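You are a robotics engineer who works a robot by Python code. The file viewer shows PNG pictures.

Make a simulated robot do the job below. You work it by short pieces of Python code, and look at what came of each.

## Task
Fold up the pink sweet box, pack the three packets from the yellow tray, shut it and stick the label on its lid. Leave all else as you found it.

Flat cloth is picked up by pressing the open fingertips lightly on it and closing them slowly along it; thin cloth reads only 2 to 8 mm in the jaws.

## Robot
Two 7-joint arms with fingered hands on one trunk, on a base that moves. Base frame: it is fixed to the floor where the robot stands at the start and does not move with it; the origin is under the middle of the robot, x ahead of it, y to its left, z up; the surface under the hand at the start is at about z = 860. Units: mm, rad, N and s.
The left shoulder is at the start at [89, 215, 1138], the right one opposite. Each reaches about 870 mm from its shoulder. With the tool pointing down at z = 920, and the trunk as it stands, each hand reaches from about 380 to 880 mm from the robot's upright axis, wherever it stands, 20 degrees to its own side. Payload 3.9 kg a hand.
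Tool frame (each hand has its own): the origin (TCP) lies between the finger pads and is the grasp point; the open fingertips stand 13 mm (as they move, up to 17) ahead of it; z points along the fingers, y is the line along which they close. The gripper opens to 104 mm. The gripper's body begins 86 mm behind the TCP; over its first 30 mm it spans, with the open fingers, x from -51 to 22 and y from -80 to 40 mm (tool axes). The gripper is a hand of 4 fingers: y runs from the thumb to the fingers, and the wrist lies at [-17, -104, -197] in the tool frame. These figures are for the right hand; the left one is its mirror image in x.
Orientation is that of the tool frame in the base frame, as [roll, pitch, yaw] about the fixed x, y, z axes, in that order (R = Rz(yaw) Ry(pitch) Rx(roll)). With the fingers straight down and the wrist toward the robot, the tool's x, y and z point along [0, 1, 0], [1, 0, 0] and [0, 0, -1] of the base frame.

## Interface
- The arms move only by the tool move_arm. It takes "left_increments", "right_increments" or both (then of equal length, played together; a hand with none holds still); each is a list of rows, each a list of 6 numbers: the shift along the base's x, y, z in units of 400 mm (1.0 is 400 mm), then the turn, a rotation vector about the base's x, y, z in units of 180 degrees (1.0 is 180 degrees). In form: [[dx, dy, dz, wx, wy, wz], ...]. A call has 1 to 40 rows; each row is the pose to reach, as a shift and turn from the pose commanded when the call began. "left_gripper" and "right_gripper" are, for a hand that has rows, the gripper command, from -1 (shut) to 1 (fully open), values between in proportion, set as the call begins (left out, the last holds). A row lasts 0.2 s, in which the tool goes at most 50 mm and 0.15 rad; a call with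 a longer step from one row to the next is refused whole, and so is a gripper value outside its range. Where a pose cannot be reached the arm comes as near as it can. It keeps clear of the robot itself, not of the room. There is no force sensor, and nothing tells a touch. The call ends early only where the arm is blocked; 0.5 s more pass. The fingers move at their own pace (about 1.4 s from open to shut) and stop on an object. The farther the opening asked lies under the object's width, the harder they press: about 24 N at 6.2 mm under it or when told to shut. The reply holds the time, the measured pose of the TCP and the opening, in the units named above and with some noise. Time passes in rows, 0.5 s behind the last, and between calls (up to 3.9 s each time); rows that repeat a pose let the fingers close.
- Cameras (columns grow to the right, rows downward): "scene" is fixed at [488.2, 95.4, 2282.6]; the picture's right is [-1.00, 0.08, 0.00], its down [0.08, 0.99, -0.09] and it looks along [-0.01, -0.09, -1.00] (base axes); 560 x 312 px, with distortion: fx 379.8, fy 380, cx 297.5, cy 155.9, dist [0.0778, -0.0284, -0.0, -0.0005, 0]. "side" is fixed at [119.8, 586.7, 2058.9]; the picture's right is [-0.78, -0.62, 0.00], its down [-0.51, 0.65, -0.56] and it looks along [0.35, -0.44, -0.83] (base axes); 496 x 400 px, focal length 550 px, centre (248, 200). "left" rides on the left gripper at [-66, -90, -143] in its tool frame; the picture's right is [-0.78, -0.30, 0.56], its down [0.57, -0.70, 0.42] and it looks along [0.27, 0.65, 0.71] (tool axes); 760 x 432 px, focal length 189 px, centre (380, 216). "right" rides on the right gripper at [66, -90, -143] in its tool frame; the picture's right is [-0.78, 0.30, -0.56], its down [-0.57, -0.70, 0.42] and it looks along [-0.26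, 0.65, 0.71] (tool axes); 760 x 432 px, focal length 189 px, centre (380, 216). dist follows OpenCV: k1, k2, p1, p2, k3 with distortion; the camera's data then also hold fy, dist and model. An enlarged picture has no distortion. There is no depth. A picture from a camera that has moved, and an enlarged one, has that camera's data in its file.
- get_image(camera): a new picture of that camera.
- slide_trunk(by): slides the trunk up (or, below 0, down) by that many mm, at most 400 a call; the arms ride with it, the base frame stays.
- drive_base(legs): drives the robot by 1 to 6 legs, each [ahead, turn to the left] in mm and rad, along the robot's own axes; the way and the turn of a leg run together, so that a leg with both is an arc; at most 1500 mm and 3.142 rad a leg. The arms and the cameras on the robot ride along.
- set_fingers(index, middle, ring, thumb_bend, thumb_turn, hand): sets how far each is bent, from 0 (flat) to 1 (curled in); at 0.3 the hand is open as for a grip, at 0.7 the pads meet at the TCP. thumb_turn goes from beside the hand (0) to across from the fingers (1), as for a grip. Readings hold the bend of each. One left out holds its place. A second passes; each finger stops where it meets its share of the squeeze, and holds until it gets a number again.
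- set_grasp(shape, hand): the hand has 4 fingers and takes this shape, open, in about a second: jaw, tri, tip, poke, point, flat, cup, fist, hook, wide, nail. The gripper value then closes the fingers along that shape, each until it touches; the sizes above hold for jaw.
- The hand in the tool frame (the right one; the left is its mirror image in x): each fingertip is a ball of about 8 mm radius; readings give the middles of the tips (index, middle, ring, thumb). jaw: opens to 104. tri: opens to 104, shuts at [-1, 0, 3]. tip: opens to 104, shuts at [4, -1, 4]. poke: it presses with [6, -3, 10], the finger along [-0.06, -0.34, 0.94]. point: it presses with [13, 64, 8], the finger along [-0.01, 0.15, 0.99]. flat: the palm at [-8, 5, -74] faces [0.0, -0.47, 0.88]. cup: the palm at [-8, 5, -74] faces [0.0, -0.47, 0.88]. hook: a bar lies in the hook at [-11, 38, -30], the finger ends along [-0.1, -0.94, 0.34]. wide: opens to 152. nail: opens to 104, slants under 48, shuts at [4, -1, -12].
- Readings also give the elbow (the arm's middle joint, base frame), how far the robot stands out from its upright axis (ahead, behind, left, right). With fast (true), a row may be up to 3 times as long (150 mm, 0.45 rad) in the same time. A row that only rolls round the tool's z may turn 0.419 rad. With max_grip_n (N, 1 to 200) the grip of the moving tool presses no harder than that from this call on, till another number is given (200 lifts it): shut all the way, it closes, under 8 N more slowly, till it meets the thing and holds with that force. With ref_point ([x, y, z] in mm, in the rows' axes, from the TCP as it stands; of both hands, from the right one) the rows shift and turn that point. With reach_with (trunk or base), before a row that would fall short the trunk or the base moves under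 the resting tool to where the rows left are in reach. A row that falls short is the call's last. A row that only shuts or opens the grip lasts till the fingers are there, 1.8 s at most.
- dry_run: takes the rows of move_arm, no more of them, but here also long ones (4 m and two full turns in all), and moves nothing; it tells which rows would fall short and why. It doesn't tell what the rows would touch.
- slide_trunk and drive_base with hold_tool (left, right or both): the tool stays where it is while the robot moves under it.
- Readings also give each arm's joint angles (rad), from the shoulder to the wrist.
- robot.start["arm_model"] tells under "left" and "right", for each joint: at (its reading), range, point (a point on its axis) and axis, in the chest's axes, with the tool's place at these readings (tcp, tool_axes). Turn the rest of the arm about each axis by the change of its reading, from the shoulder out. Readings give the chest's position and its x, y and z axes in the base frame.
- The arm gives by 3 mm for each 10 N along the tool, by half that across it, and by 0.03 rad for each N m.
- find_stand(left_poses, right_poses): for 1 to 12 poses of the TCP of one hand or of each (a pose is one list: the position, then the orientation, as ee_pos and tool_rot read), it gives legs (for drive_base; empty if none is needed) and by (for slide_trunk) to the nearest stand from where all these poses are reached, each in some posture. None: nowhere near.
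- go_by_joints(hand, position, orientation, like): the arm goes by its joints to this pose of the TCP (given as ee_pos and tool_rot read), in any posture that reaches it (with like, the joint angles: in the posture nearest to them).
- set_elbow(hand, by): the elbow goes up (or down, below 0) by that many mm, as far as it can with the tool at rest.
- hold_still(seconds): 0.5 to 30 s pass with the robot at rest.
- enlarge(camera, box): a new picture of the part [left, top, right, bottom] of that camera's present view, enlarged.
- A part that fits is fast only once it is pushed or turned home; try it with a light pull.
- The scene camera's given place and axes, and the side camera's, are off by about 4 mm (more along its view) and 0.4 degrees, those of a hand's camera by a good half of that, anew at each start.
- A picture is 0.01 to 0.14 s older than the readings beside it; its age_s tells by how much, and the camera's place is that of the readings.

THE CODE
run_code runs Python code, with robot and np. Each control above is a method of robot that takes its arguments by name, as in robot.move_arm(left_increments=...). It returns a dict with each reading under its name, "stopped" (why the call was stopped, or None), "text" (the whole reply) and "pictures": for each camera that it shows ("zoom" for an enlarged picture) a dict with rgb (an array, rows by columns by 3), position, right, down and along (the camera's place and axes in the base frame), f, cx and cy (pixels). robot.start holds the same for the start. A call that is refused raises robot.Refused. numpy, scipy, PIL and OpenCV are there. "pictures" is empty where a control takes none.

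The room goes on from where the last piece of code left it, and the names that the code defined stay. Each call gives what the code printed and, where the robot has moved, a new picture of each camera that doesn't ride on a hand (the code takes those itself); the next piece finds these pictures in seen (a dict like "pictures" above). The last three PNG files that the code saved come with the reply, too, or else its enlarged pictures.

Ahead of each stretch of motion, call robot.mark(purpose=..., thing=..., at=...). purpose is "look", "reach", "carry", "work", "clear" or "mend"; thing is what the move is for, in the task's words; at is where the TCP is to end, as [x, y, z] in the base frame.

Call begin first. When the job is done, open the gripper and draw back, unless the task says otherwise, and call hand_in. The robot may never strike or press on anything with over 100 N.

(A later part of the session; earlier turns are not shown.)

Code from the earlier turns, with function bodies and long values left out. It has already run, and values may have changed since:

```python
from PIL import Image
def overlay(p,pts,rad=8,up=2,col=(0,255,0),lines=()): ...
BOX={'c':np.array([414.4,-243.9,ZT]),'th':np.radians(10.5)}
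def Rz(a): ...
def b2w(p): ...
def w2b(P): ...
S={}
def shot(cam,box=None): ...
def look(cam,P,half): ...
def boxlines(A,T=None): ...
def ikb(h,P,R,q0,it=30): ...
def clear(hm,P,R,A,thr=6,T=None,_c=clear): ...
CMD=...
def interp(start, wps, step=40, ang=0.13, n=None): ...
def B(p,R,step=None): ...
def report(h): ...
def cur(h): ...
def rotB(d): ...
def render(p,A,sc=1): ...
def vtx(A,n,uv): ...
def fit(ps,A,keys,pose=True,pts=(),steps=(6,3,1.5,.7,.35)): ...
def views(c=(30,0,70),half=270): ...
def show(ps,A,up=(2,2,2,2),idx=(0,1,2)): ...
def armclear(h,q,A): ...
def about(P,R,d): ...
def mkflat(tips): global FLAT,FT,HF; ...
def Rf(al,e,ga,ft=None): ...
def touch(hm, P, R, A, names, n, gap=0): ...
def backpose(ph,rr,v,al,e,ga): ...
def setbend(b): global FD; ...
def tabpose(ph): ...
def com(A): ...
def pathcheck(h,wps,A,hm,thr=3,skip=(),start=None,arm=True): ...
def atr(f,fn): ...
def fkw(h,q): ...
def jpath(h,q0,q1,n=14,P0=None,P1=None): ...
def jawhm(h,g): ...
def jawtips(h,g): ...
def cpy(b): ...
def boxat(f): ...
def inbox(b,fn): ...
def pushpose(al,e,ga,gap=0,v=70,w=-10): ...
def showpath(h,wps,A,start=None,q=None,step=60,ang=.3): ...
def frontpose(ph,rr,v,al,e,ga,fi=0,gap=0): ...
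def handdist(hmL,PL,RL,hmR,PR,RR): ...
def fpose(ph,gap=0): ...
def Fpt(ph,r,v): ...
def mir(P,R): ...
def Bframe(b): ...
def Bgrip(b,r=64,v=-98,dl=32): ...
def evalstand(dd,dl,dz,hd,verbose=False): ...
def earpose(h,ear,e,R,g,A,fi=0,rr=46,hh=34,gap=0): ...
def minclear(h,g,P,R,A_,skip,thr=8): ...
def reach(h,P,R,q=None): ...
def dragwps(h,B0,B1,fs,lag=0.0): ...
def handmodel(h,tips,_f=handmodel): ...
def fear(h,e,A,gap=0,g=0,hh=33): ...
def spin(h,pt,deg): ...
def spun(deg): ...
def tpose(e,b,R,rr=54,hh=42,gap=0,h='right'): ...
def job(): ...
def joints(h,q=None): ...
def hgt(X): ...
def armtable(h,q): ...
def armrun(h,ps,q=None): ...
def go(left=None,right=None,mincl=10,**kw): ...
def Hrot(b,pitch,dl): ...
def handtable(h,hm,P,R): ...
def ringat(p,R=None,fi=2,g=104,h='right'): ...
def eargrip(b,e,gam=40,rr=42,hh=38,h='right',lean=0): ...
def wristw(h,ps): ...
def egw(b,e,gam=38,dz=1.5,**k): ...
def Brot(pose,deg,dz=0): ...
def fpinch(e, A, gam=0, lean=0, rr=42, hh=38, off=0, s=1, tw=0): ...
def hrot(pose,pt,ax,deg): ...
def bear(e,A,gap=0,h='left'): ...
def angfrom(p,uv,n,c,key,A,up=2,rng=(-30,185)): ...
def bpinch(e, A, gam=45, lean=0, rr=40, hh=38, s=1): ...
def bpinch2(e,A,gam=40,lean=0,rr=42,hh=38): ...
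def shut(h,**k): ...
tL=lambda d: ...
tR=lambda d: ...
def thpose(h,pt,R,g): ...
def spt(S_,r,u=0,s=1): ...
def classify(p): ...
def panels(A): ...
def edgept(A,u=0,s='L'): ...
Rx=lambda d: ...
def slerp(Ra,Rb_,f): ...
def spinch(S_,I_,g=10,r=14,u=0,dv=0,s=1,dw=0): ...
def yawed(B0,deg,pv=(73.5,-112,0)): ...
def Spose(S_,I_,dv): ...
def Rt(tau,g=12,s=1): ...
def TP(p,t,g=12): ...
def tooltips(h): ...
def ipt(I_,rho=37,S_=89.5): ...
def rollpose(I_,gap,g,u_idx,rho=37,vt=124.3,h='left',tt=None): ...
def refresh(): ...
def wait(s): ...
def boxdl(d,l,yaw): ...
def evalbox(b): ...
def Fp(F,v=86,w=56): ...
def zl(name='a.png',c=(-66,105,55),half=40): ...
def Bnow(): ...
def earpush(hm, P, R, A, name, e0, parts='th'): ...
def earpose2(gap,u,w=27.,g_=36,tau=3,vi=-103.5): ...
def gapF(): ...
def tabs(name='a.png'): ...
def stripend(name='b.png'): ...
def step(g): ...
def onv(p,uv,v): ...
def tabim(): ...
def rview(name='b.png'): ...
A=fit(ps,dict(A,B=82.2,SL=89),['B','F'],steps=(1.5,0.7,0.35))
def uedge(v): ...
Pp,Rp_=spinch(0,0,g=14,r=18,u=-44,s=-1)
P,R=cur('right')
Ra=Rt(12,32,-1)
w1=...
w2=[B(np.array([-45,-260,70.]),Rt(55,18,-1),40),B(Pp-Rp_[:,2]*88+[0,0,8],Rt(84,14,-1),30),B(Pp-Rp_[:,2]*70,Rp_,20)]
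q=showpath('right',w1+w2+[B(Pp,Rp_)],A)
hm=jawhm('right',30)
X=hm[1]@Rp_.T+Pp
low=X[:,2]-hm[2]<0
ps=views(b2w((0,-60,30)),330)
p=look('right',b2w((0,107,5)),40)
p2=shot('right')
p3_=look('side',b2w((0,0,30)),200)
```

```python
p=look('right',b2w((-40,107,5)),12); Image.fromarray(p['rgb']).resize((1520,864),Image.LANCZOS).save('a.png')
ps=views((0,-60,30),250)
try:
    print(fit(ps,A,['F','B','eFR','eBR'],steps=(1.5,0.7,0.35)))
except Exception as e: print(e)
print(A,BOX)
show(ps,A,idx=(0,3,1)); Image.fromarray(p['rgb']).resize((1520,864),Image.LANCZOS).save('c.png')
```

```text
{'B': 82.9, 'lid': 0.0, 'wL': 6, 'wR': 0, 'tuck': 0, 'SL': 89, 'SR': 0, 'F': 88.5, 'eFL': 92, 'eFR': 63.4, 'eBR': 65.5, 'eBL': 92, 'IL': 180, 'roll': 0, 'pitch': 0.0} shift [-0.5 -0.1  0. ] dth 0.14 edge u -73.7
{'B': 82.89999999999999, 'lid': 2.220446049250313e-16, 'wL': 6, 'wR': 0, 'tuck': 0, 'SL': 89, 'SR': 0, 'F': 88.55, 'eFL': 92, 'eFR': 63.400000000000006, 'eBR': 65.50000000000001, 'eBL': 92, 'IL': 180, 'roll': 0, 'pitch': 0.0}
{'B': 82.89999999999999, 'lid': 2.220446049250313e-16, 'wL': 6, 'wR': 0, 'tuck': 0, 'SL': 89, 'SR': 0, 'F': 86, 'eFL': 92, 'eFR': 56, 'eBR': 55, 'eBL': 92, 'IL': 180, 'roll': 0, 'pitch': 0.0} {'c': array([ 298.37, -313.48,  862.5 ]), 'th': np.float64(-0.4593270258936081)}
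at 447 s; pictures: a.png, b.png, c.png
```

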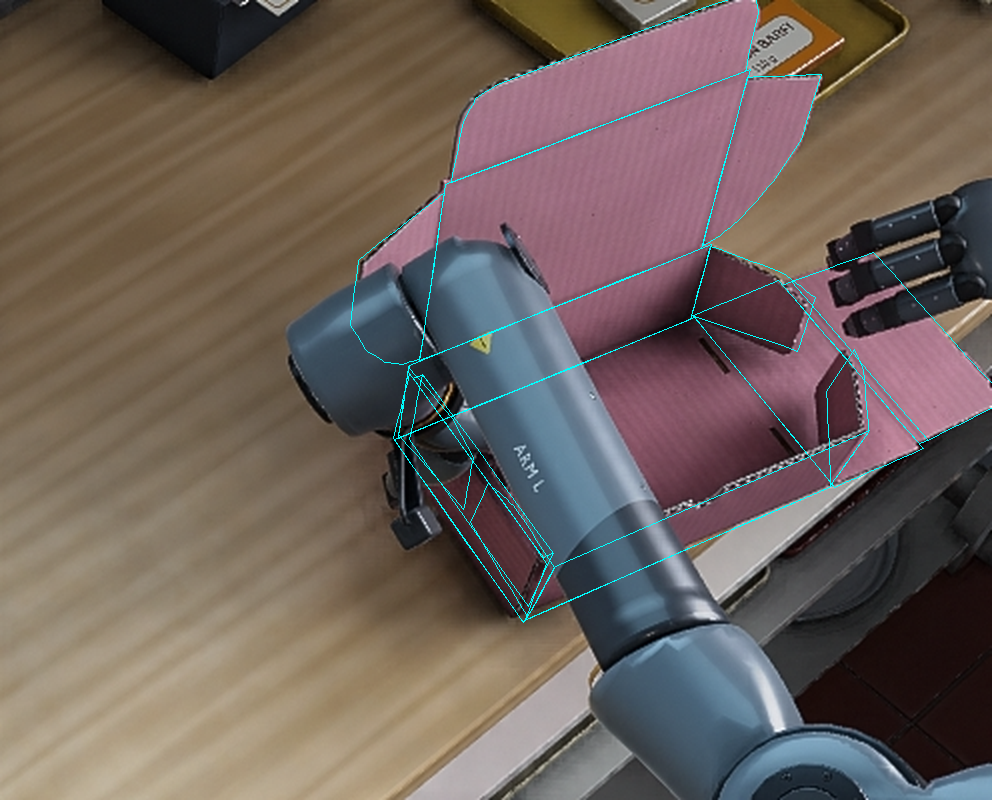

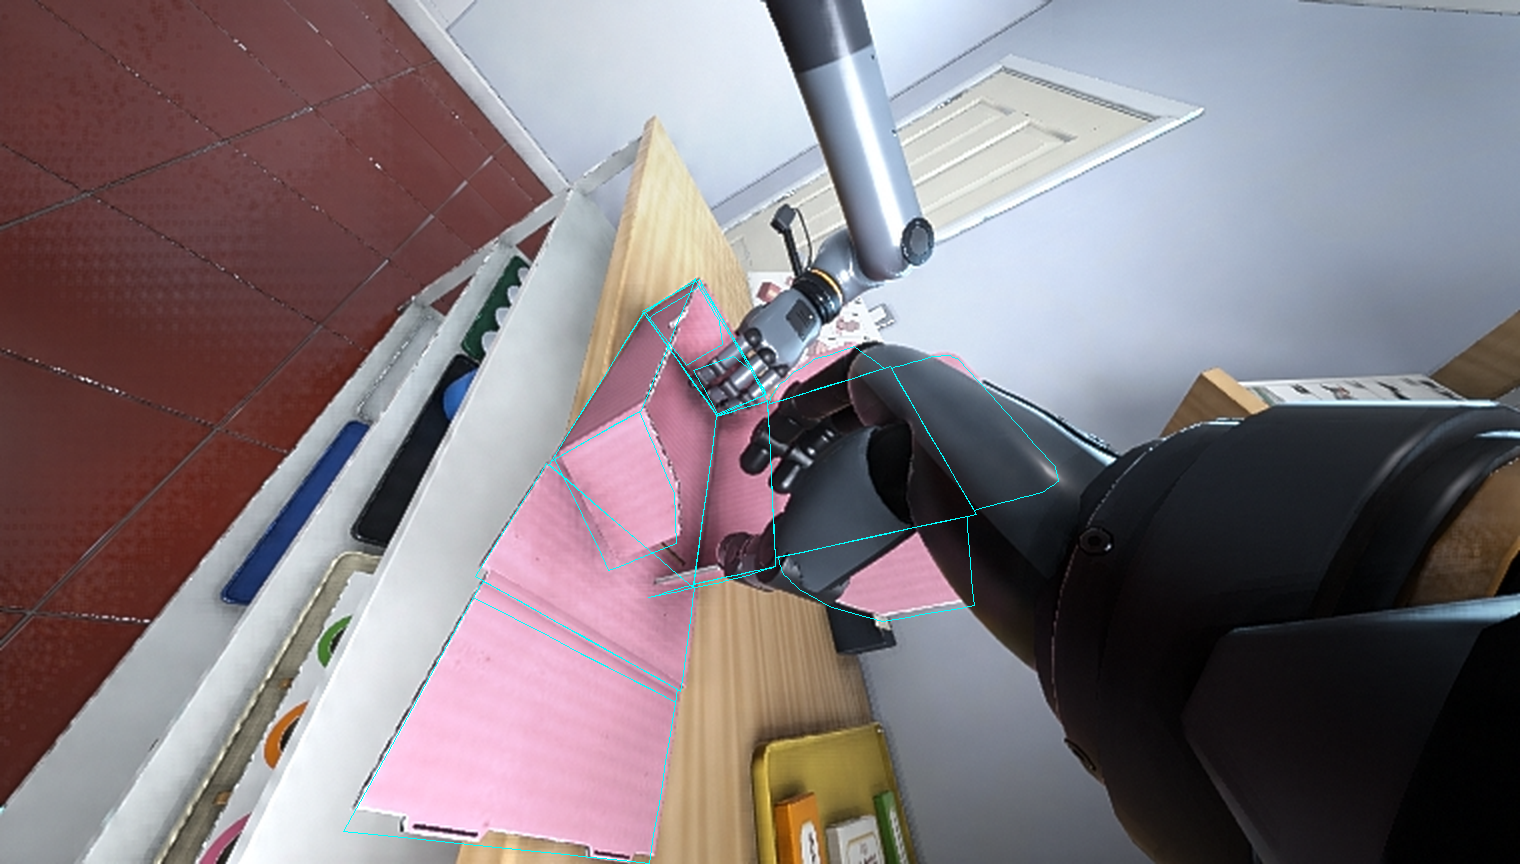

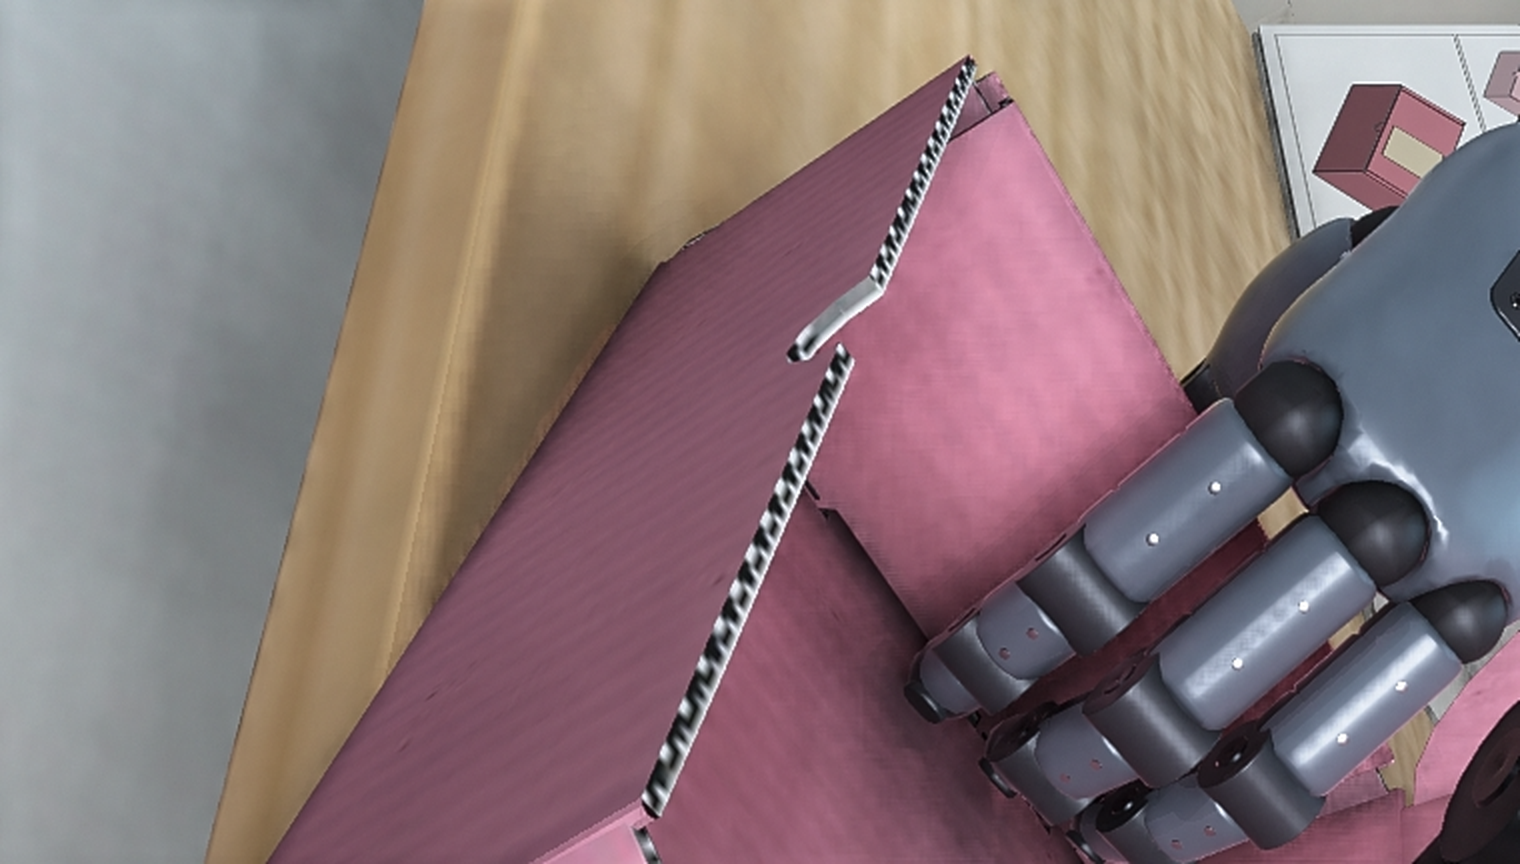

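```python
A.update(F=88,eFR=63,eBR=65)
for w in w2: print(w2b(w[0]).round(1))
pathcheck('right',w2,A,jawhm('right',32),thr=6)
print([handtable('right',jawhm('right',32),*p) for p in interp(CMD['right'],w2+[B(Pp,Rp_)],20,.15)])
go(right=w2)
p2=shot('right'); overlay(p2,[],up=2,lines=boxlines(A)).save('a.png')
p=look('right',b2w((-44,-240,1)),50); overlay(p,[],up=2,lines=boxlines(A)).save('b.png')
p3_=look('scene',b2w((0,-150,30)),200); overlay(p3_,[],up=2,lines=boxlines(A)).save('c.png')
```

```text
[ -45.1 -259.7   70. ]
[ -65.5 -290.6    9.5]
[ -61.1 -273.1    1.5]
right clear: {} | every row is in reach
[76, 91, 92, 94, 87, 507, 464, 422, 380, 352, 352, 352, 18, 18]
right arm over table 336 margin 0.27
t 449.0 rows 10
right tcp [ -60.9 -274.8    0.5] err [ 0.1 -1.7 -1. ] [0.2 0.  0.1] gap 32.9 tips [[-69.6, -268.2, 23.1], [-50.2, -275.1, 24.1], [-29.4, -282.9, 24.4], [-60.6, -271.9, -24.3]] q [-0.29  0.49 -0.44  1.12 -0.09  1.66  0.46]
at 449 s; pictures: scene, side, a.png, b.png, c.png
```

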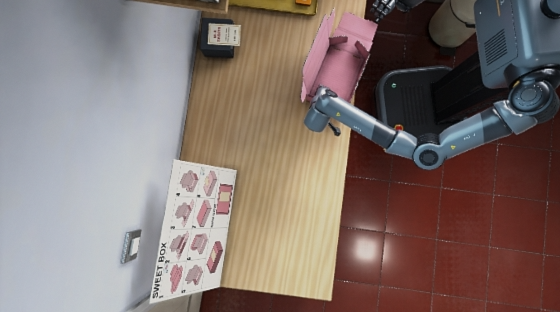

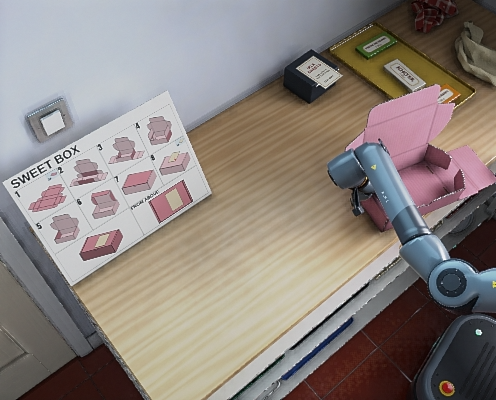

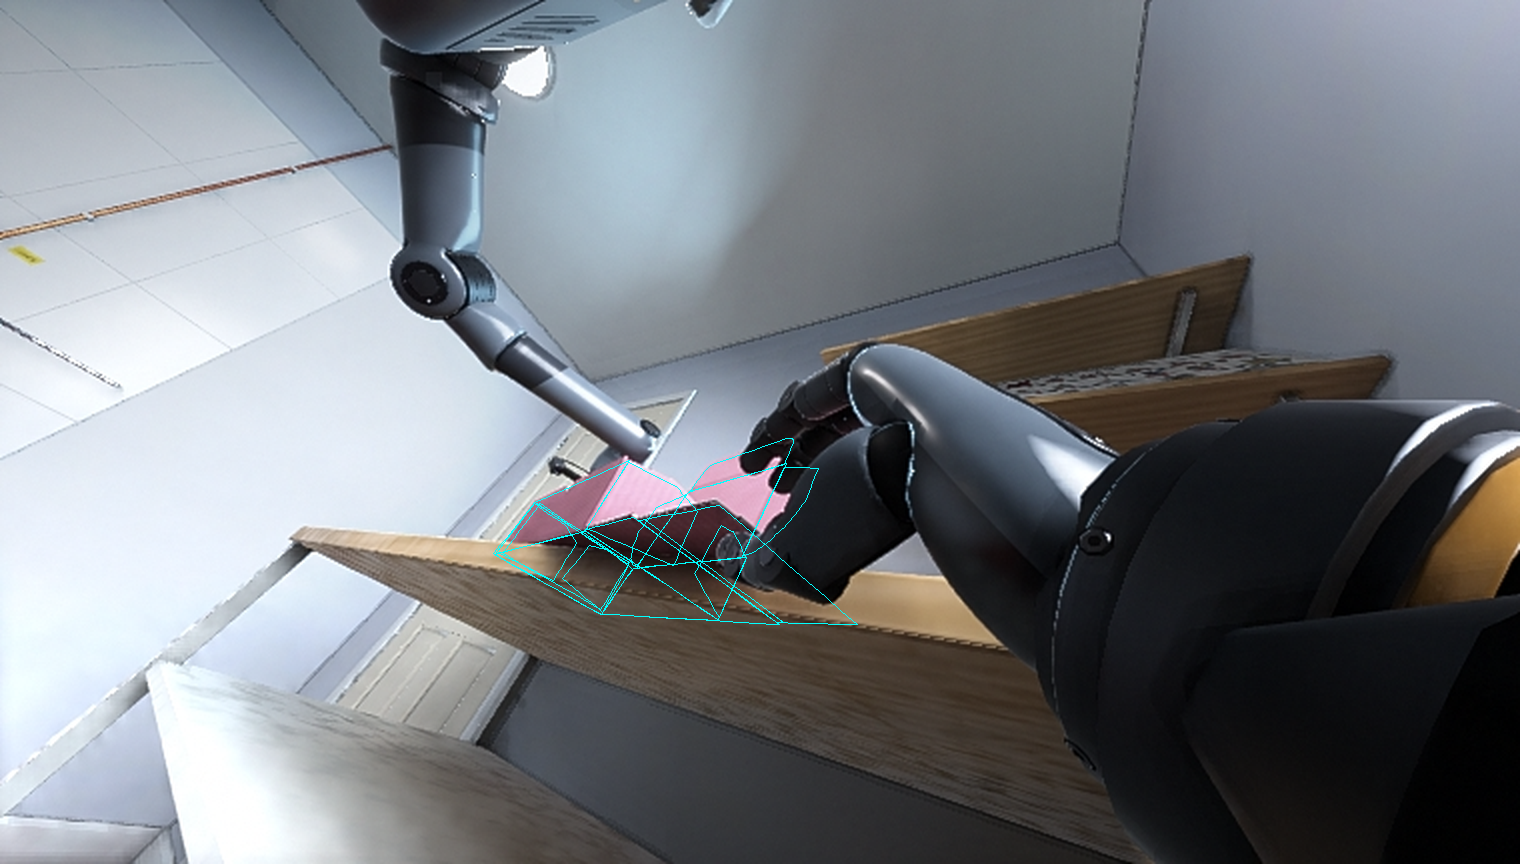

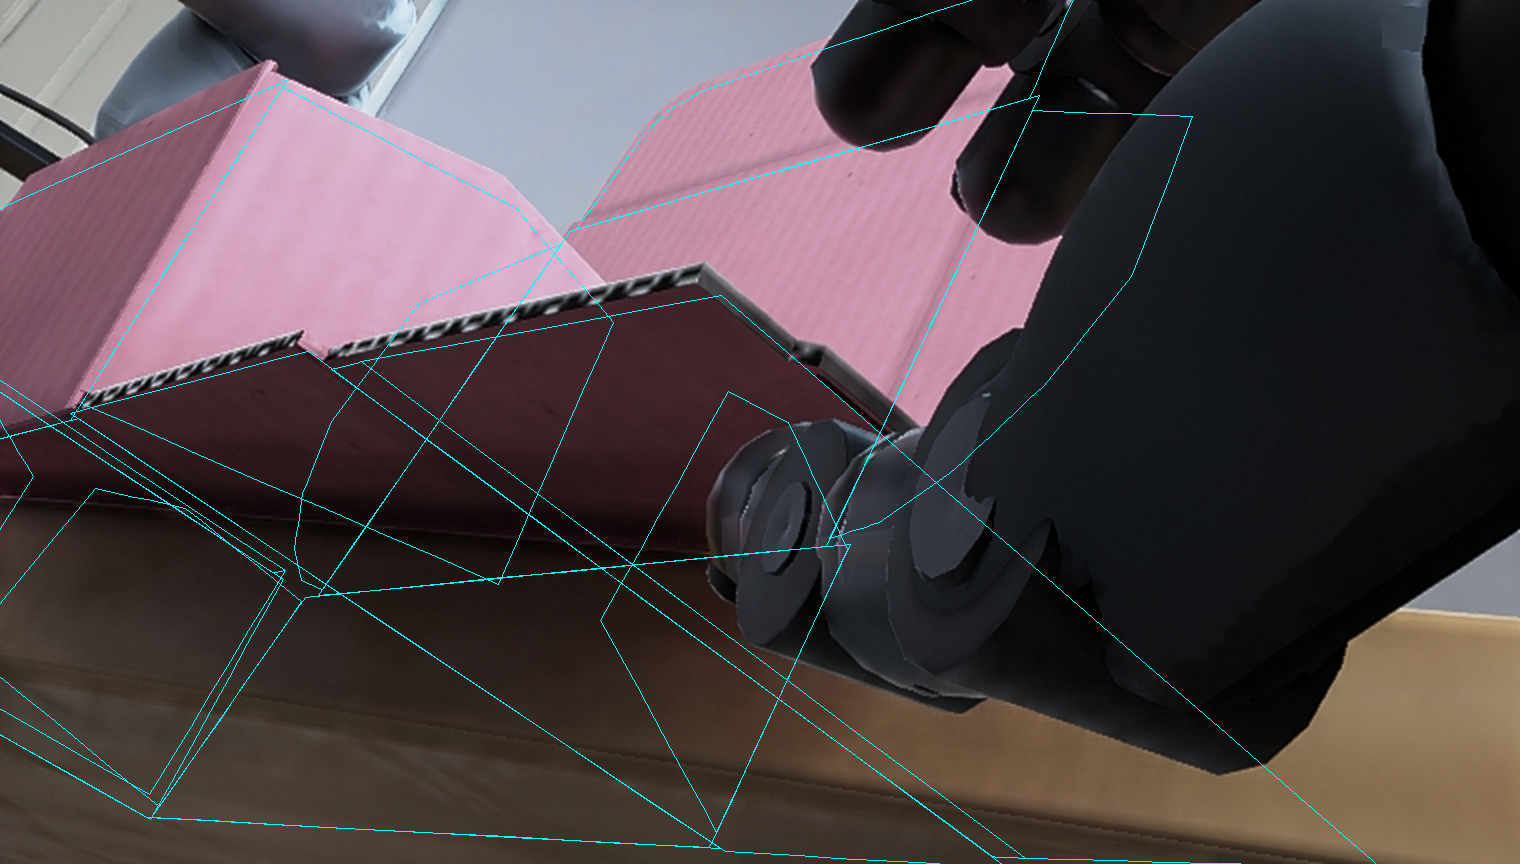

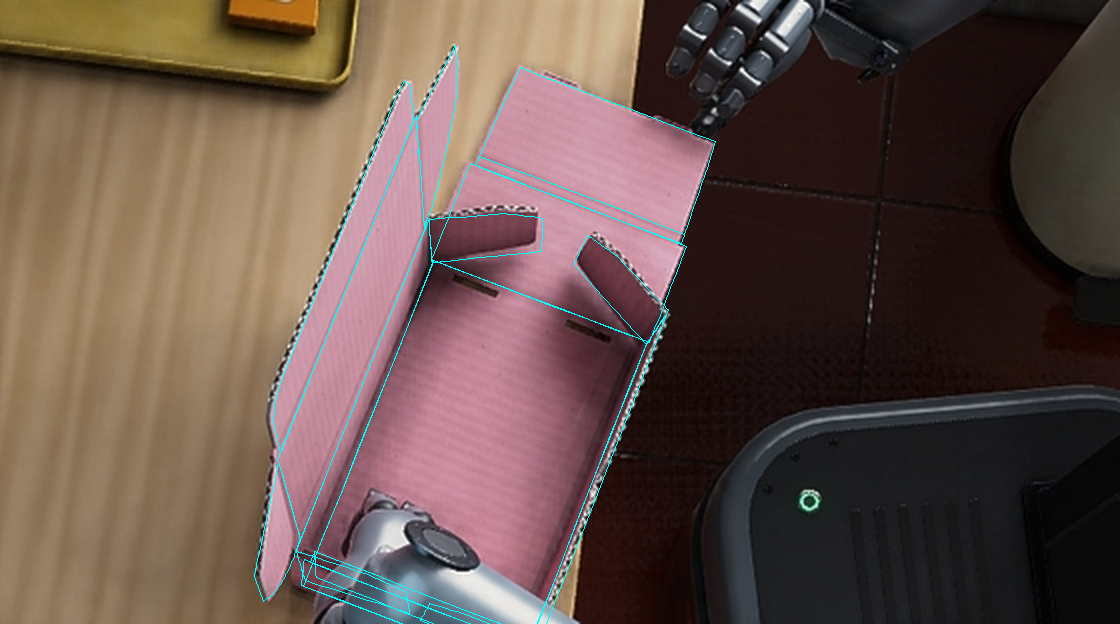

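```python
print(panels(A)['eFR'][1])
```

```text
[[ -76.5 -112. ]
 [ -76.5 -182. ]
 [-125.  -182. ]
 [-137.  -158. ]
 [-139.5 -112. ]]
at 449 s; pictures: none, as the robot has not moved
```

```python
hmL=jawhm('left',104); hmR=jawhm('right',2)
def rake(tau,g,vf,wf,gap=104,uc=0):
    R=Rt(tau,g,1); tt=jawtips('left',gap); mid=(tt[0]+tt[2])/2
    return np.array([uc,vf,wf])-R@mid,R
qL=np.array(S['left_joint angles'])
for tau,g,wf in [(0,0,25),(5,0,25),(8,0,30),(12,0,38),(16,0,46),(8,8,30),(12,8,38)]:
    P,R=rake(tau,g,-119,wf); q,e,m,el=ikb('left',P,R,qL,60)
    out=[]
    for S_ in (30,40,50,55,60,70):
        PR,RR=spinch(S_,0,g=14,r=18,u=-44,s=-1)
        A_=dict(A,SR=S_,eFR=92,eBR=92)
        c=clear(hmL,P,R,A_,30)
        out.append((S_,handdist(hmL,P,R,hmR,PR,RR)[0],min([v for k,v in c.items() if 'SR' in k or 'IR' in k]+[99])))
    print(tau,g,wf,P.round(),'ik',round(e),round(m,2),q.round(2),'arm',armclear('left',q,A),out,clear(hmL,P,R,dict(A,eFR=92,eBR=92),6))
```

```text
0 0 25 [-12. -59.  27.] ik 0 0.76 [ 0.91  0.46 -1.02  1.5   1.56 -1.25 -1.06] arm 58.0 [(30, 57, 8.2), (40, 50, 5.4), (50, 41, 2.2), (55, 35, 0.5), (60, 30, -1.3), (70, 18, -5.0)] {'index1-eFR': -7.3, 'index2-eFR': -9.8, 'index3-eFR': -3.8, 'middle1-eFR': 2.5, 'middle2-eFR': -4.7, 'middle3-eFR': -0.6, 'middle1-eBR': 1.7, 'middle2-eBR': 0.3, 'middle3-eBR': 2.4, 'ring1-eBR': -8.2, 'ring2-eBR': -9.8, 'ring3-eBR': -1.9}
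5 0 25 [-12. -59.  21.] ik 0 0.75 [ 0.87  0.45 -0.97  1.45  1.61 -1.25 -1.15] arm 56.0 [(30, 59, 8.1), (40, 52, 5.3), (50, 44, 2.1), (55, 39, 0.3), (60, 33, -1.5), (70, 22, -5.2)] {'th3-base': 5.1, 'index1-eFR': -4.7, 'index2-eFR': -10.1, 'index3-eFR': -5.3, 'middle1-eFR': 2.3, 'middle2-eFR': -5.6, 'middle3-eFR': -1.8, 'middle1-eBR': 1.8, 'middle2-eBR': -0.5, 'middle3-eBR': 1.6, 'ring1-eBR': -6.6, 'ring2-eBR': -10.2, 'ring3-eBR': -3.7}
8 0 30 [-12. -60.  23.] ik 0 0.74 [ 0.85  0.44 -0.93  1.43  1.65 -1.26 -1.19] arm 56.0 [(30, 59, 12.4), (40, 51, 9.1), (50, 44, 5.2), (55, 39, 3.1), (60, 34, 1.0), (70, 22, -3.6)] {'th3-base': 3.9, 'index1-eFR': -1.1, 'index2-eFR': -9.9, 'index3-eFR': -6.2, 'middle2-eFR': -5.5, 'middle3-eFR': -2.3, 'middle1-eBR': 5.0, 'middle2-eBR': -0.3, 'middle3-eBR': 1.7, 'ring1-eBR': -2.4, 'ring2-eBR': -10.1, 'ring3-eBR': -4.7, 'th3-table': 5.7}
12 0 38 [-12. -60.  27.] ik 0 0.72 [ 0.82  0.43 -0.88  1.41  1.69 -1.28 -1.24] arm 55.0 [(30, 56, 19.3), (40, 51, 15.2), (50, 42, 10.3), (55, 37, 7.6), (60, 33, 4.8), (70, 22, -1.0)] {'th3-base': 3.7, 'index1-eFR': 5.0, 'index2-eFR': -9.3, 'index3-eFR': -7.3, 'middle2-eFR': -4.8, 'middle3-eFR': -2.8, 'middle2-eBR': 0.3, 'middle3-eBR': 2.2, 'ring1-eBR': 4.4, 'ring2-eBR': -9.9, 'ring3-eBR': -6.0, 'th3-table': 5.5}
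16 0 46 [-12. -61.  31.] ik 0 0.7 [ 0.8   0.42 -0.83  1.38  1.74 -1.31 -1.29] arm 54.0 [(30, 55, 26.2), (40, 47, 21.2), (50, 41, 15.3), (55, 35, 12.1), (60, 30, 8.7), (70, 21, 1.6)] {'th3-base': 3.6, 'index2-eFR': -10.3, 'index3-eFR': -8.4, 'middle2-eFR': -2.4, 'middle3-eFR': -1.8, 'middle2-eBR': 0.9, 'middle3-eBR': 2.8, 'ring2-eBR': -9.2, 'ring3-eBR': -7.3, 'th3-table': 5.4}
8 8 30 [-12. -60.  22.] ik 0 0.83 [ 0.75  0.49 -0.9   1.57  1.54 -1.17 -1.21] arm 83.0 [(30, 58, 10.6), (40, 52, 7.5), (50, 44, 4.0), (55, 40, 2.0), (60, 34, 0.0), (70, 23, -4.1)] {'th3-base': 2.3, 'index1-eFR': -3.3, 'index2-eFR': -9.5, 'index3-eFR': -5.8, 'middle1-eFR': 3.9, 'middle2-eFR': -8.9, 'middle3-eFR': -3.6, 'middle2-eBR': 1.9, 'middle3-eBR': 3.1, 'ring1-eBR': 1.5, 'ring2-eBR': -10.3, 'ring3-eBR': -5.0, 'th3-table': 4.1}
12 8 38 [-12. -61.  26.] ik 0 0.82 [ 0.72  0.48 -0.85  1.55  1.59 -1.19 -1.26] arm 82.0 [(30, 56, 17.4), (40, 50, 13.4), (50, 42, 8.9), (55, 38, 6.4), (60, 34, 3.8), (70, 22, -1.7)] {'th3-base': 2.1, 'index1-eFR': 1.2, 'index2-eFR': -9.9, 'index3-eFR': -6.6, 'middle2-eFR': -7.1, 'middle3-eFR': -4.4, 'middle2-eBR': 2.4, 'middle3-eBR': 3.7, 'ring2-eBR': -10.2, 'ring3-eBR': -6.5, 'th3-table': 3.9}
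at 449 s; pictures: none, as the robot has not moved
```

```python
for gap in (50,62,75,90):
  hmL=jawhm('left',gap)
  for tau,g,wf in [(0,3,38),(8,3,38),(16,3,42)]:
    P,R=rake(tau,g,-119,wf,gap)
    out=[]
    for S_ in (40,50,55,60,70):
        PR,RR=spinch(S_,0,g=14,r=18,u=-44,s=-1)
        A_=dict(A,SR=S_,eFR=92,eBR=92)
        c=clear(hmL,P,R,A_,30)
        out.append((S_,handdist(hmL,P,R,hmR,PR,RR)[0],min([v for k,v in c.items() if 'SR' in k or 'IR' in k]+[99])))
    c=clear(hmL,P,R,dict(A,eFR=90,eBR=90),6)
    print(gap,tau,g,wf,P.round(),out,{k:v for k,v in c.items() if 'middle' not in k})
nm,X,r_=jawhm('left',62)
for n in ('index1','index2','index3','th1','th2','th3'):
    i=[k for k,x in enumerate(nm) if x==n]; print(n,X[i[0]].round(),X[i[-1]].round(),r_[i[0]])
```

```text
50 0 3 38 [-12. -86.  40.] [(40, 33, 15.2), (50, 19, 10.5), (55, 12, 8.0), (60, 6, 5.2), (70, -6, -3.6)] {'index2-eFR': 4.3, 'index3-eFR': -1.4, 'ring2-eBR': 5.7, 'ring3-eBR': -1.4}
50 8 3 38 [-12. -86.  36.] [(40, 37, 15.0), (50, 25, 10.3), (55, 18, 7.7), (60, 11, 4.9), (70, -1, -1.2)] {'index2-eFR': 1.7, 'index3-eFR': -1.0, 'ring2-eBR': 2.8, 'ring3-eBR': -1.8}
50 16 3 42 [-12. -87.  35.] [(40, 40, 17.9), (50, 30, 12.6), (55, 24, 9.7), (60, 17, 6.6), (70, 3, 0.2)] {'index2-eFR': -1.2, 'index3-eFR': -0.6, 'ring2-eBR': -0.3, 'ring3-eBR': -2.2}
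62 0 3 38 [-12. -80.  41.] [(40, 36, 15.3), (50, 23, 10.6), (55, 16, 8.0), (60, 10, 5.3), (70, -3, -1.9)] {'index2-eFR': 2.4, 'index3-eFR': -1.4, 'ring2-eBR': 3.9, 'ring3-eBR': -1.4}
62 8 3 38 [-12. -80.  35.] [(40, 40, 15.1), (50, 29, 10.3), (55, 22, 7.7), (60, 15, 5.0), (70, 2, -0.8)] {'index1-eFR': 4.2, 'index2-eFR': -1.0, 'index3-eFR': -1.0, 'ring2-eBR': 0.4, 'ring3-eBR': -1.8}
62 16 3 42 [-12. -81.  34.] [(40, 41, 17.9), (50, 32, 12.6), (55, 27, 9.7), (60, 21, 6.7), (70, 7, 0.3)] {'index2-eFR': -3.6, 'index3-eFR': -0.6, 'ring2-eBR': -2.5, 'ring3-eBR': -2.2}
75 0 3 38 [-12. -74.  40.] [(40, 39, 15.4), (50, 27, 10.7), (55, 20, 8.1), (60, 13, 5.4), (70, 1, -0.4)] {'index1-eFR': 5.1, 'index2-eFR': -0.0, 'index3-eFR': -1.5, 'ring2-eBR': 1.8, 'ring3-eBR': -1.3}
75 8 3 38 [-12. -74.  34.] [(40, 42, 15.1), (50, 32, 10.4), (55, 26, 7.8), (60, 19, 5.1), (70, 6, -0.7)] {'index1-eFR': 2.7, 'index2-eFR': -3.7, 'index3-eFR': -1.1, 'ring2-eBR': -2.1, 'ring3-eBR': -1.7}
75 16 3 42 [-12. -75.  32.] [(40, 43, 18.0), (50, 34, 12.7), (55, 29, 9.8), (60, 24, 6.8), (70, 10, 0.4)] {'index1-eFR': 5.5, 'index2-eFR': -6.0, 'index3-eFR': -2.0, 'ring2-eBR': -4.6, 'ring3-eBR': -2.1}
90 0 3 38 [-12. -66.  40.] [(40, 42, 15.5), (50, 32, 10.8), (55, 25, 8.2), (60, 19, 5.5), (70, 6, -0.3)] {'index1-eFR': 2.9, 'index2-eFR': -4.1, 'index3-eFR': -1.6, 'ring2-eBR': -2.0, 'ring3-eBR': -1.2}
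90 8 3 38 [-12. -67.  32.] [(40, 45, 15.2), (50, 36, 10.5), (55, 31, 7.9), (60, 24, 5.2), (70, 11, -0.6)] {'index1-eFR': 1.8, 'index2-eFR': -7.5, 'index3-eFR': -2.9, 'ring2-eBR': -5.8, 'ring3-eBR': -2.2}
90 16 3 42 [-12. -68.  29.] [(40, 46, 18.1), (50, 37, 12.8), (55, 32, 9.9), (60, 27, 6.9), (70, 16, 0.5)] {'th3-base': 2.8, 'index1-eFR': 5.8, 'index2-eFR': -8.9, 'index3-eFR': -5.1, 'ring2-eBR': -7.8, 'ring3-eBR': -5.2, 'th3-table': 4.6}
index1 [-13.  31. -80.] [-12.  45. -39.] 11.0
index2 [-12.  45. -39.] [-11.  45. -13.] 9.5
index3 [-11.  45. -13.] [-10.  39.   5.] 7.6
th1 [ -5. -32. -88.] [ -3. -44. -48.] 17.0
th2 [ -3. -44. -48.] [ -1. -45. -20.] 10.5
th3 [ -1. -45. -20.] [  0. -40.   3.] 8.3
at 449 s; pictures: none, as the robot has not moved
```

```python
P0=w2b(CMD['left'][0]); R0=Rz(-BOX['th'])@CMD['left'][1]
Pa,Ra=rake(6,3,-153,36,62); Pb,Rb_=rake(6,3,-118,36,62)
wl=[B(P0+[-4,0,75],R0,25),B([-8,20,112],slerp(R0,Ra,.5),45),B(Pa+[0,8,62],Ra,45),B(Pa+[0,0,35],Ra,20),B(Pa,Ra,20)]
pathcheck('left',wl,A,jawhm('left',62),thr=5)
showpath('left',wl,A)
print(handdist(jawhm('left',62),Pa,Ra,jawhm('right',32),Pp,Rp_))
pathcheck('right',[B(Pp,Rp_,12)],A,jawhm('right',32),thr=5)
```

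```text
left clear: {'index3-eFR': (4.0, 0.92), 'ring3-eBR': (3.8, 0.92)} | every row is in reach
[ 21. 113.  36.] 0 0.63 [ 0.89  0.58 -0.81  1.27  1.6  -1.38 -1.58] 69.0
[ 20. 113.  54.] 0 0.63 [ 0.92  0.62 -0.84  1.32  1.64 -1.38 -1.55] 80.0
[ 19. 113.  73.] 0 0.63 [ 0.95  0.66 -0.86  1.36  1.69 -1.38 -1.52] 93.0
[ 18. 113.  92.] 0 0.63 [ 0.98  0.7  -0.87  1.39  1.73 -1.38 -1.49] 107.0
[10. 82. 99.] 0 0.66 [ 0.98  0.71 -0.89  1.48  1.75 -1.35 -1.39] 103.0
[  1.  51. 105.] 0 0.69 [ 0.98  0.72 -0.91  1.56  1.76 -1.32 -1.29] 95.0
[ -8.  20. 112.] 0 0.72 [ 0.98  0.71 -0.92  1.63  1.76 -1.29 -1.2 ] 91.0
[ -9. -22. 107.] 0 0.76 [ 0.98  0.66 -0.96  1.66  1.73 -1.25 -1.11] 82.0
[-10. -64. 102.] 0 0.8 [ 0.98  0.59 -0.99  1.66  1.7  -1.2  -1.03] 78.0
[ -12. -106.   97.] 0 0.84 [ 0.99  0.52 -1.02  1.66  1.67 -1.16 -0.95] 76.0
[ -12. -110.   83.] 0 0.86 [ 0.97  0.5  -1.04  1.64  1.65 -1.15 -0.96] 74.0
[ -12. -114.   70.] 0 0.87 [ 0.96  0.48 -1.05  1.62  1.63 -1.13 -0.98] 72.0
[ -12. -114.   52.] 0 0.86 [ 0.94  0.46 -1.06  1.59  1.62 -1.12 -1.01] 70.0
[ -12. -114.   35.] 0 0.84 [ 0.92  0.44 -1.07  1.55  1.6  -1.11 -1.04] 68.0
(37, 'index3', 'middle3')
right clear: {} | every row is in reach
at 449 s; pictures: scene, side
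```

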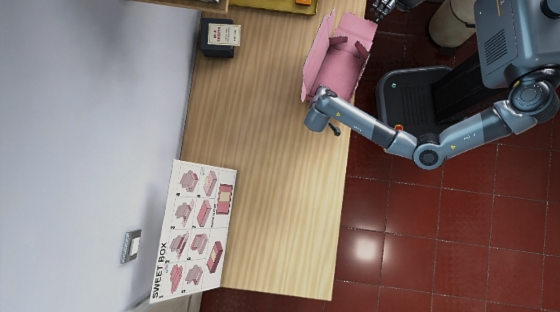

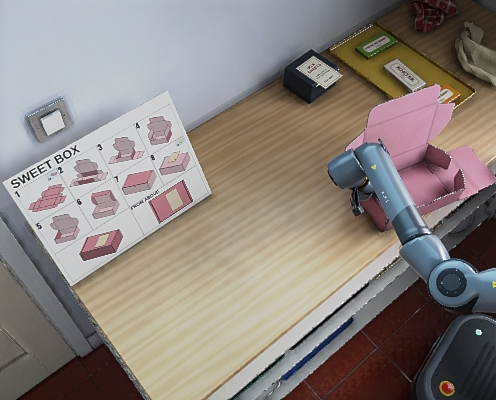

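```python
Pp=Pp.copy(); Pp[2]=2.5
robot.mark(purpose='reach',thing='right ears and right side wall of the pink sweet box',at=[float(x) for x in b2w(Pa)])
go(left=wl[:3],right=[B(Pp,Rp_,12)],lg=62)
p2=shot('right'); overlay(p2,[],up=2,lines=boxlines(A)).save('a.png')
p=shot('left'); overlay(p,[],up=2,lines=boxlines(A)).save('b.png')
p3_=look('side',b2w((0,0,30)),200); overlay(p3_,[],up=2,lines=boxlines(A)).save('c.png')
```

```text
left arm over table 153 margin 0.59
right arm over table 337 margin 0.38
t 452.2 rows 10
left tcp [ -12.2 -103.    97. ] err [-0.6  3.   0.5] [0.  0.2 0. ] gap 60.0 tips [[-22.1, -142.0, 97.6], [-0.7, -141.0, 98.1], [20.8, -140.5, 102.7], [-12.0, -63.5, 89.1]] q [ 0.85  0.42 -0.86  1.66  1.52 -1.31 -0.95]
right tcp [ -44.9 -207.     1.9] err [-0.9 -1.5 -0.6] [-0.2  0.2  0.1] gap 32.9 tips [[-53.5, -200.2, 24.5], [-34.0, -207.1, 25.5], [-13.3, -214.8, 25.7], [-44.7, -204.3, -22.9]] q [-0.2   0.41 -0.48  1.11 -0.11  1.54  0.43]
at 452 s; pictures: scene, side, a.png, b.png, c.png
```

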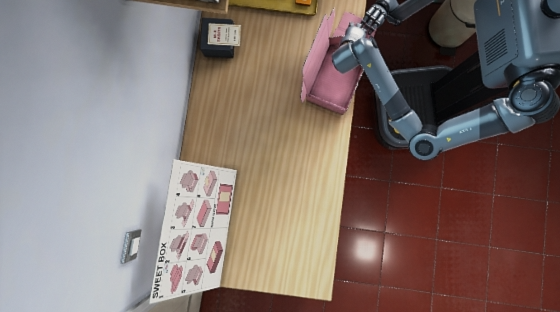

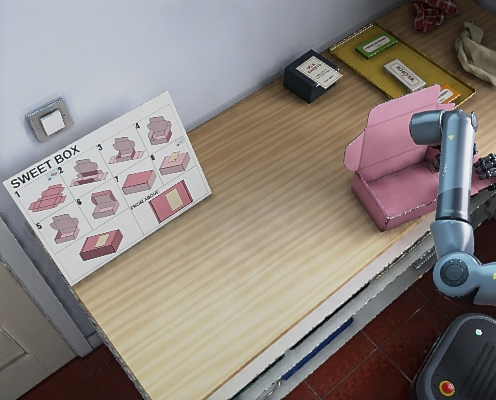

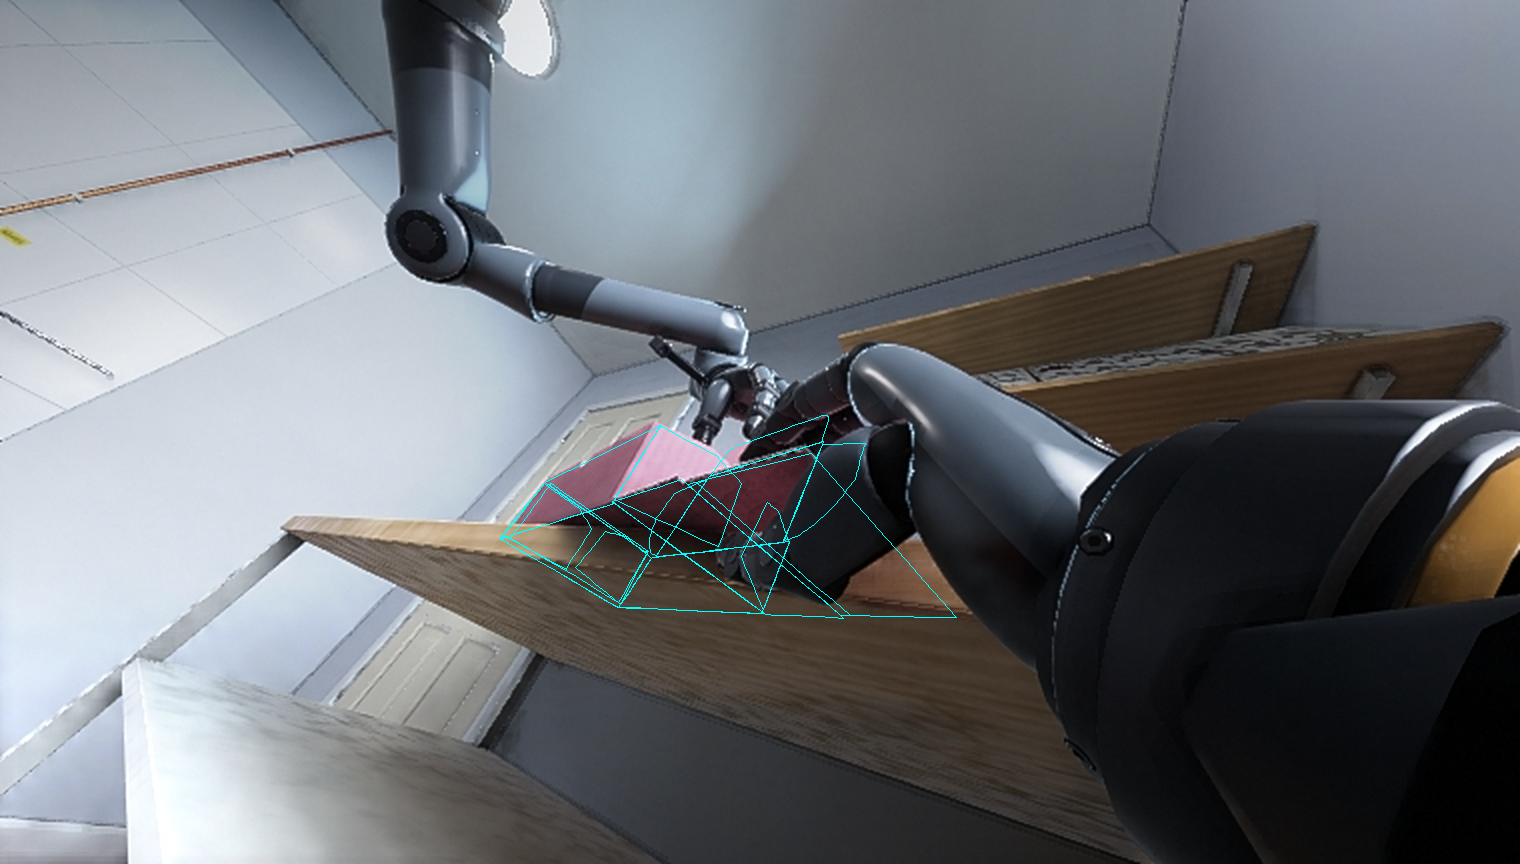

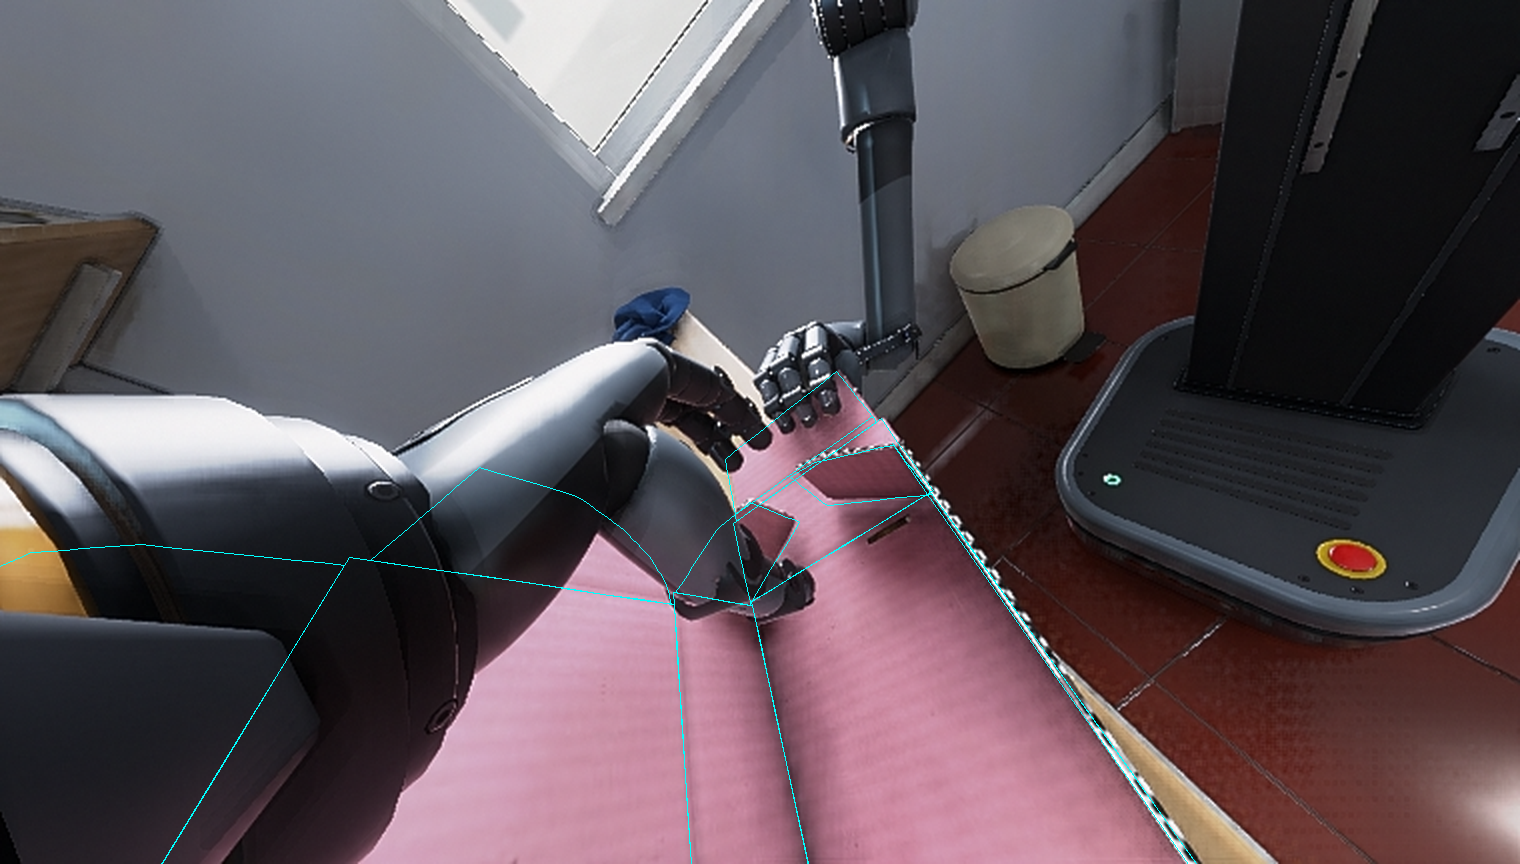

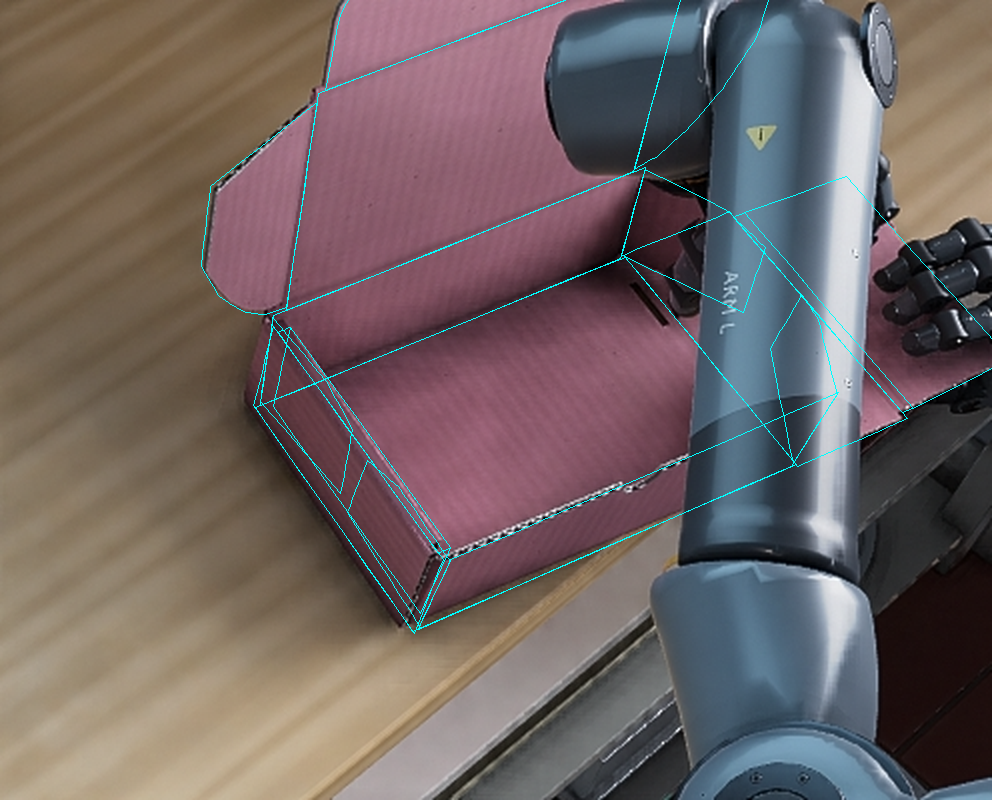

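```python
Pa2=Pa+[0.5,-3,0]; Pb2=Pb+[0.5,-3,0]
robot.mark(purpose='work',thing='fold the right ears of the pink sweet box in',at=[float(x) for x in b2w(Pb2)])
go(left=[B(Pa2+[0,0,38],Ra,15),B(Pa2,Ra,13)],right=[B(Pp,Rp_)],rg=0)
go(left=[B(Pb2,Ra,8)])
report('right')
ps=views((0,-100,30),200)
A2=dict(A,eFR=90,eBR=90)
show(ps,A2,idx=(0,2,1))
```

```text
left arm over table 149 margin 0.73
right arm over table 339 margin 0.47
t 453.7 rows 5
left tcp [ -12.8 -115.8   33.2] err [-1.7  1.3 -1.3] [0.1 0.2 0.1] gap 60.0 tips [[-22.6, -154.8, 33.9], [-1.2, -153.8, 34.3], [20.5, -153.7, 38.9], [-12.7, -76.3, 25.4]] q [ 0.8   0.36 -0.93  1.54  1.46 -1.23 -1.04]
right tcp [ -44.8 -207.2    2. ] err [-0.8 -1.7 -0.5] [-0.2  0.1  0. ] gap 2.9 tips [[-50.0, -201.8, 9.5], [-33.1, -206.5, 10.3], [-15.0, -213.4, 8.1], [-44.3, -204.1, -9.1]] q [-0.2   0.41 -0.48  1.11 -0.11  1.54  0.43]
left arm over table 149 margin 0.78
t 455.2 rows 5
left tcp [-13.3 -81.6  34.8] err [-2.3  0.5  0.3] [-0.   0.1  0.1] gap 61.8 tips [[-22.6, -121.3, 34.2], [-2.1, -121.3, 34.8], [19.9, -119.5, 40.6], [-13.2, -42.1, 26.9]] q [ 0.79  0.42 -0.89  1.54  1.5  -1.27 -1.1 ]
right tcp [ -44.9 -206.7    2. ] err [-0.9 -1.2 -0.5] [-0.2 -0.1  0. ] gap 0.5 tips [[-50.6, -201.8, 6.9], [-33.2, -206.1, 8.4], [-15.1, -213.0, 8.2], [-43.9, -205.2, -6.6]] q [-0.2   0.4  -0.48  1.11 -0.11  1.54  0.43]
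at 455 s; pictures: scene, side, a.png, b.png, c.png
```

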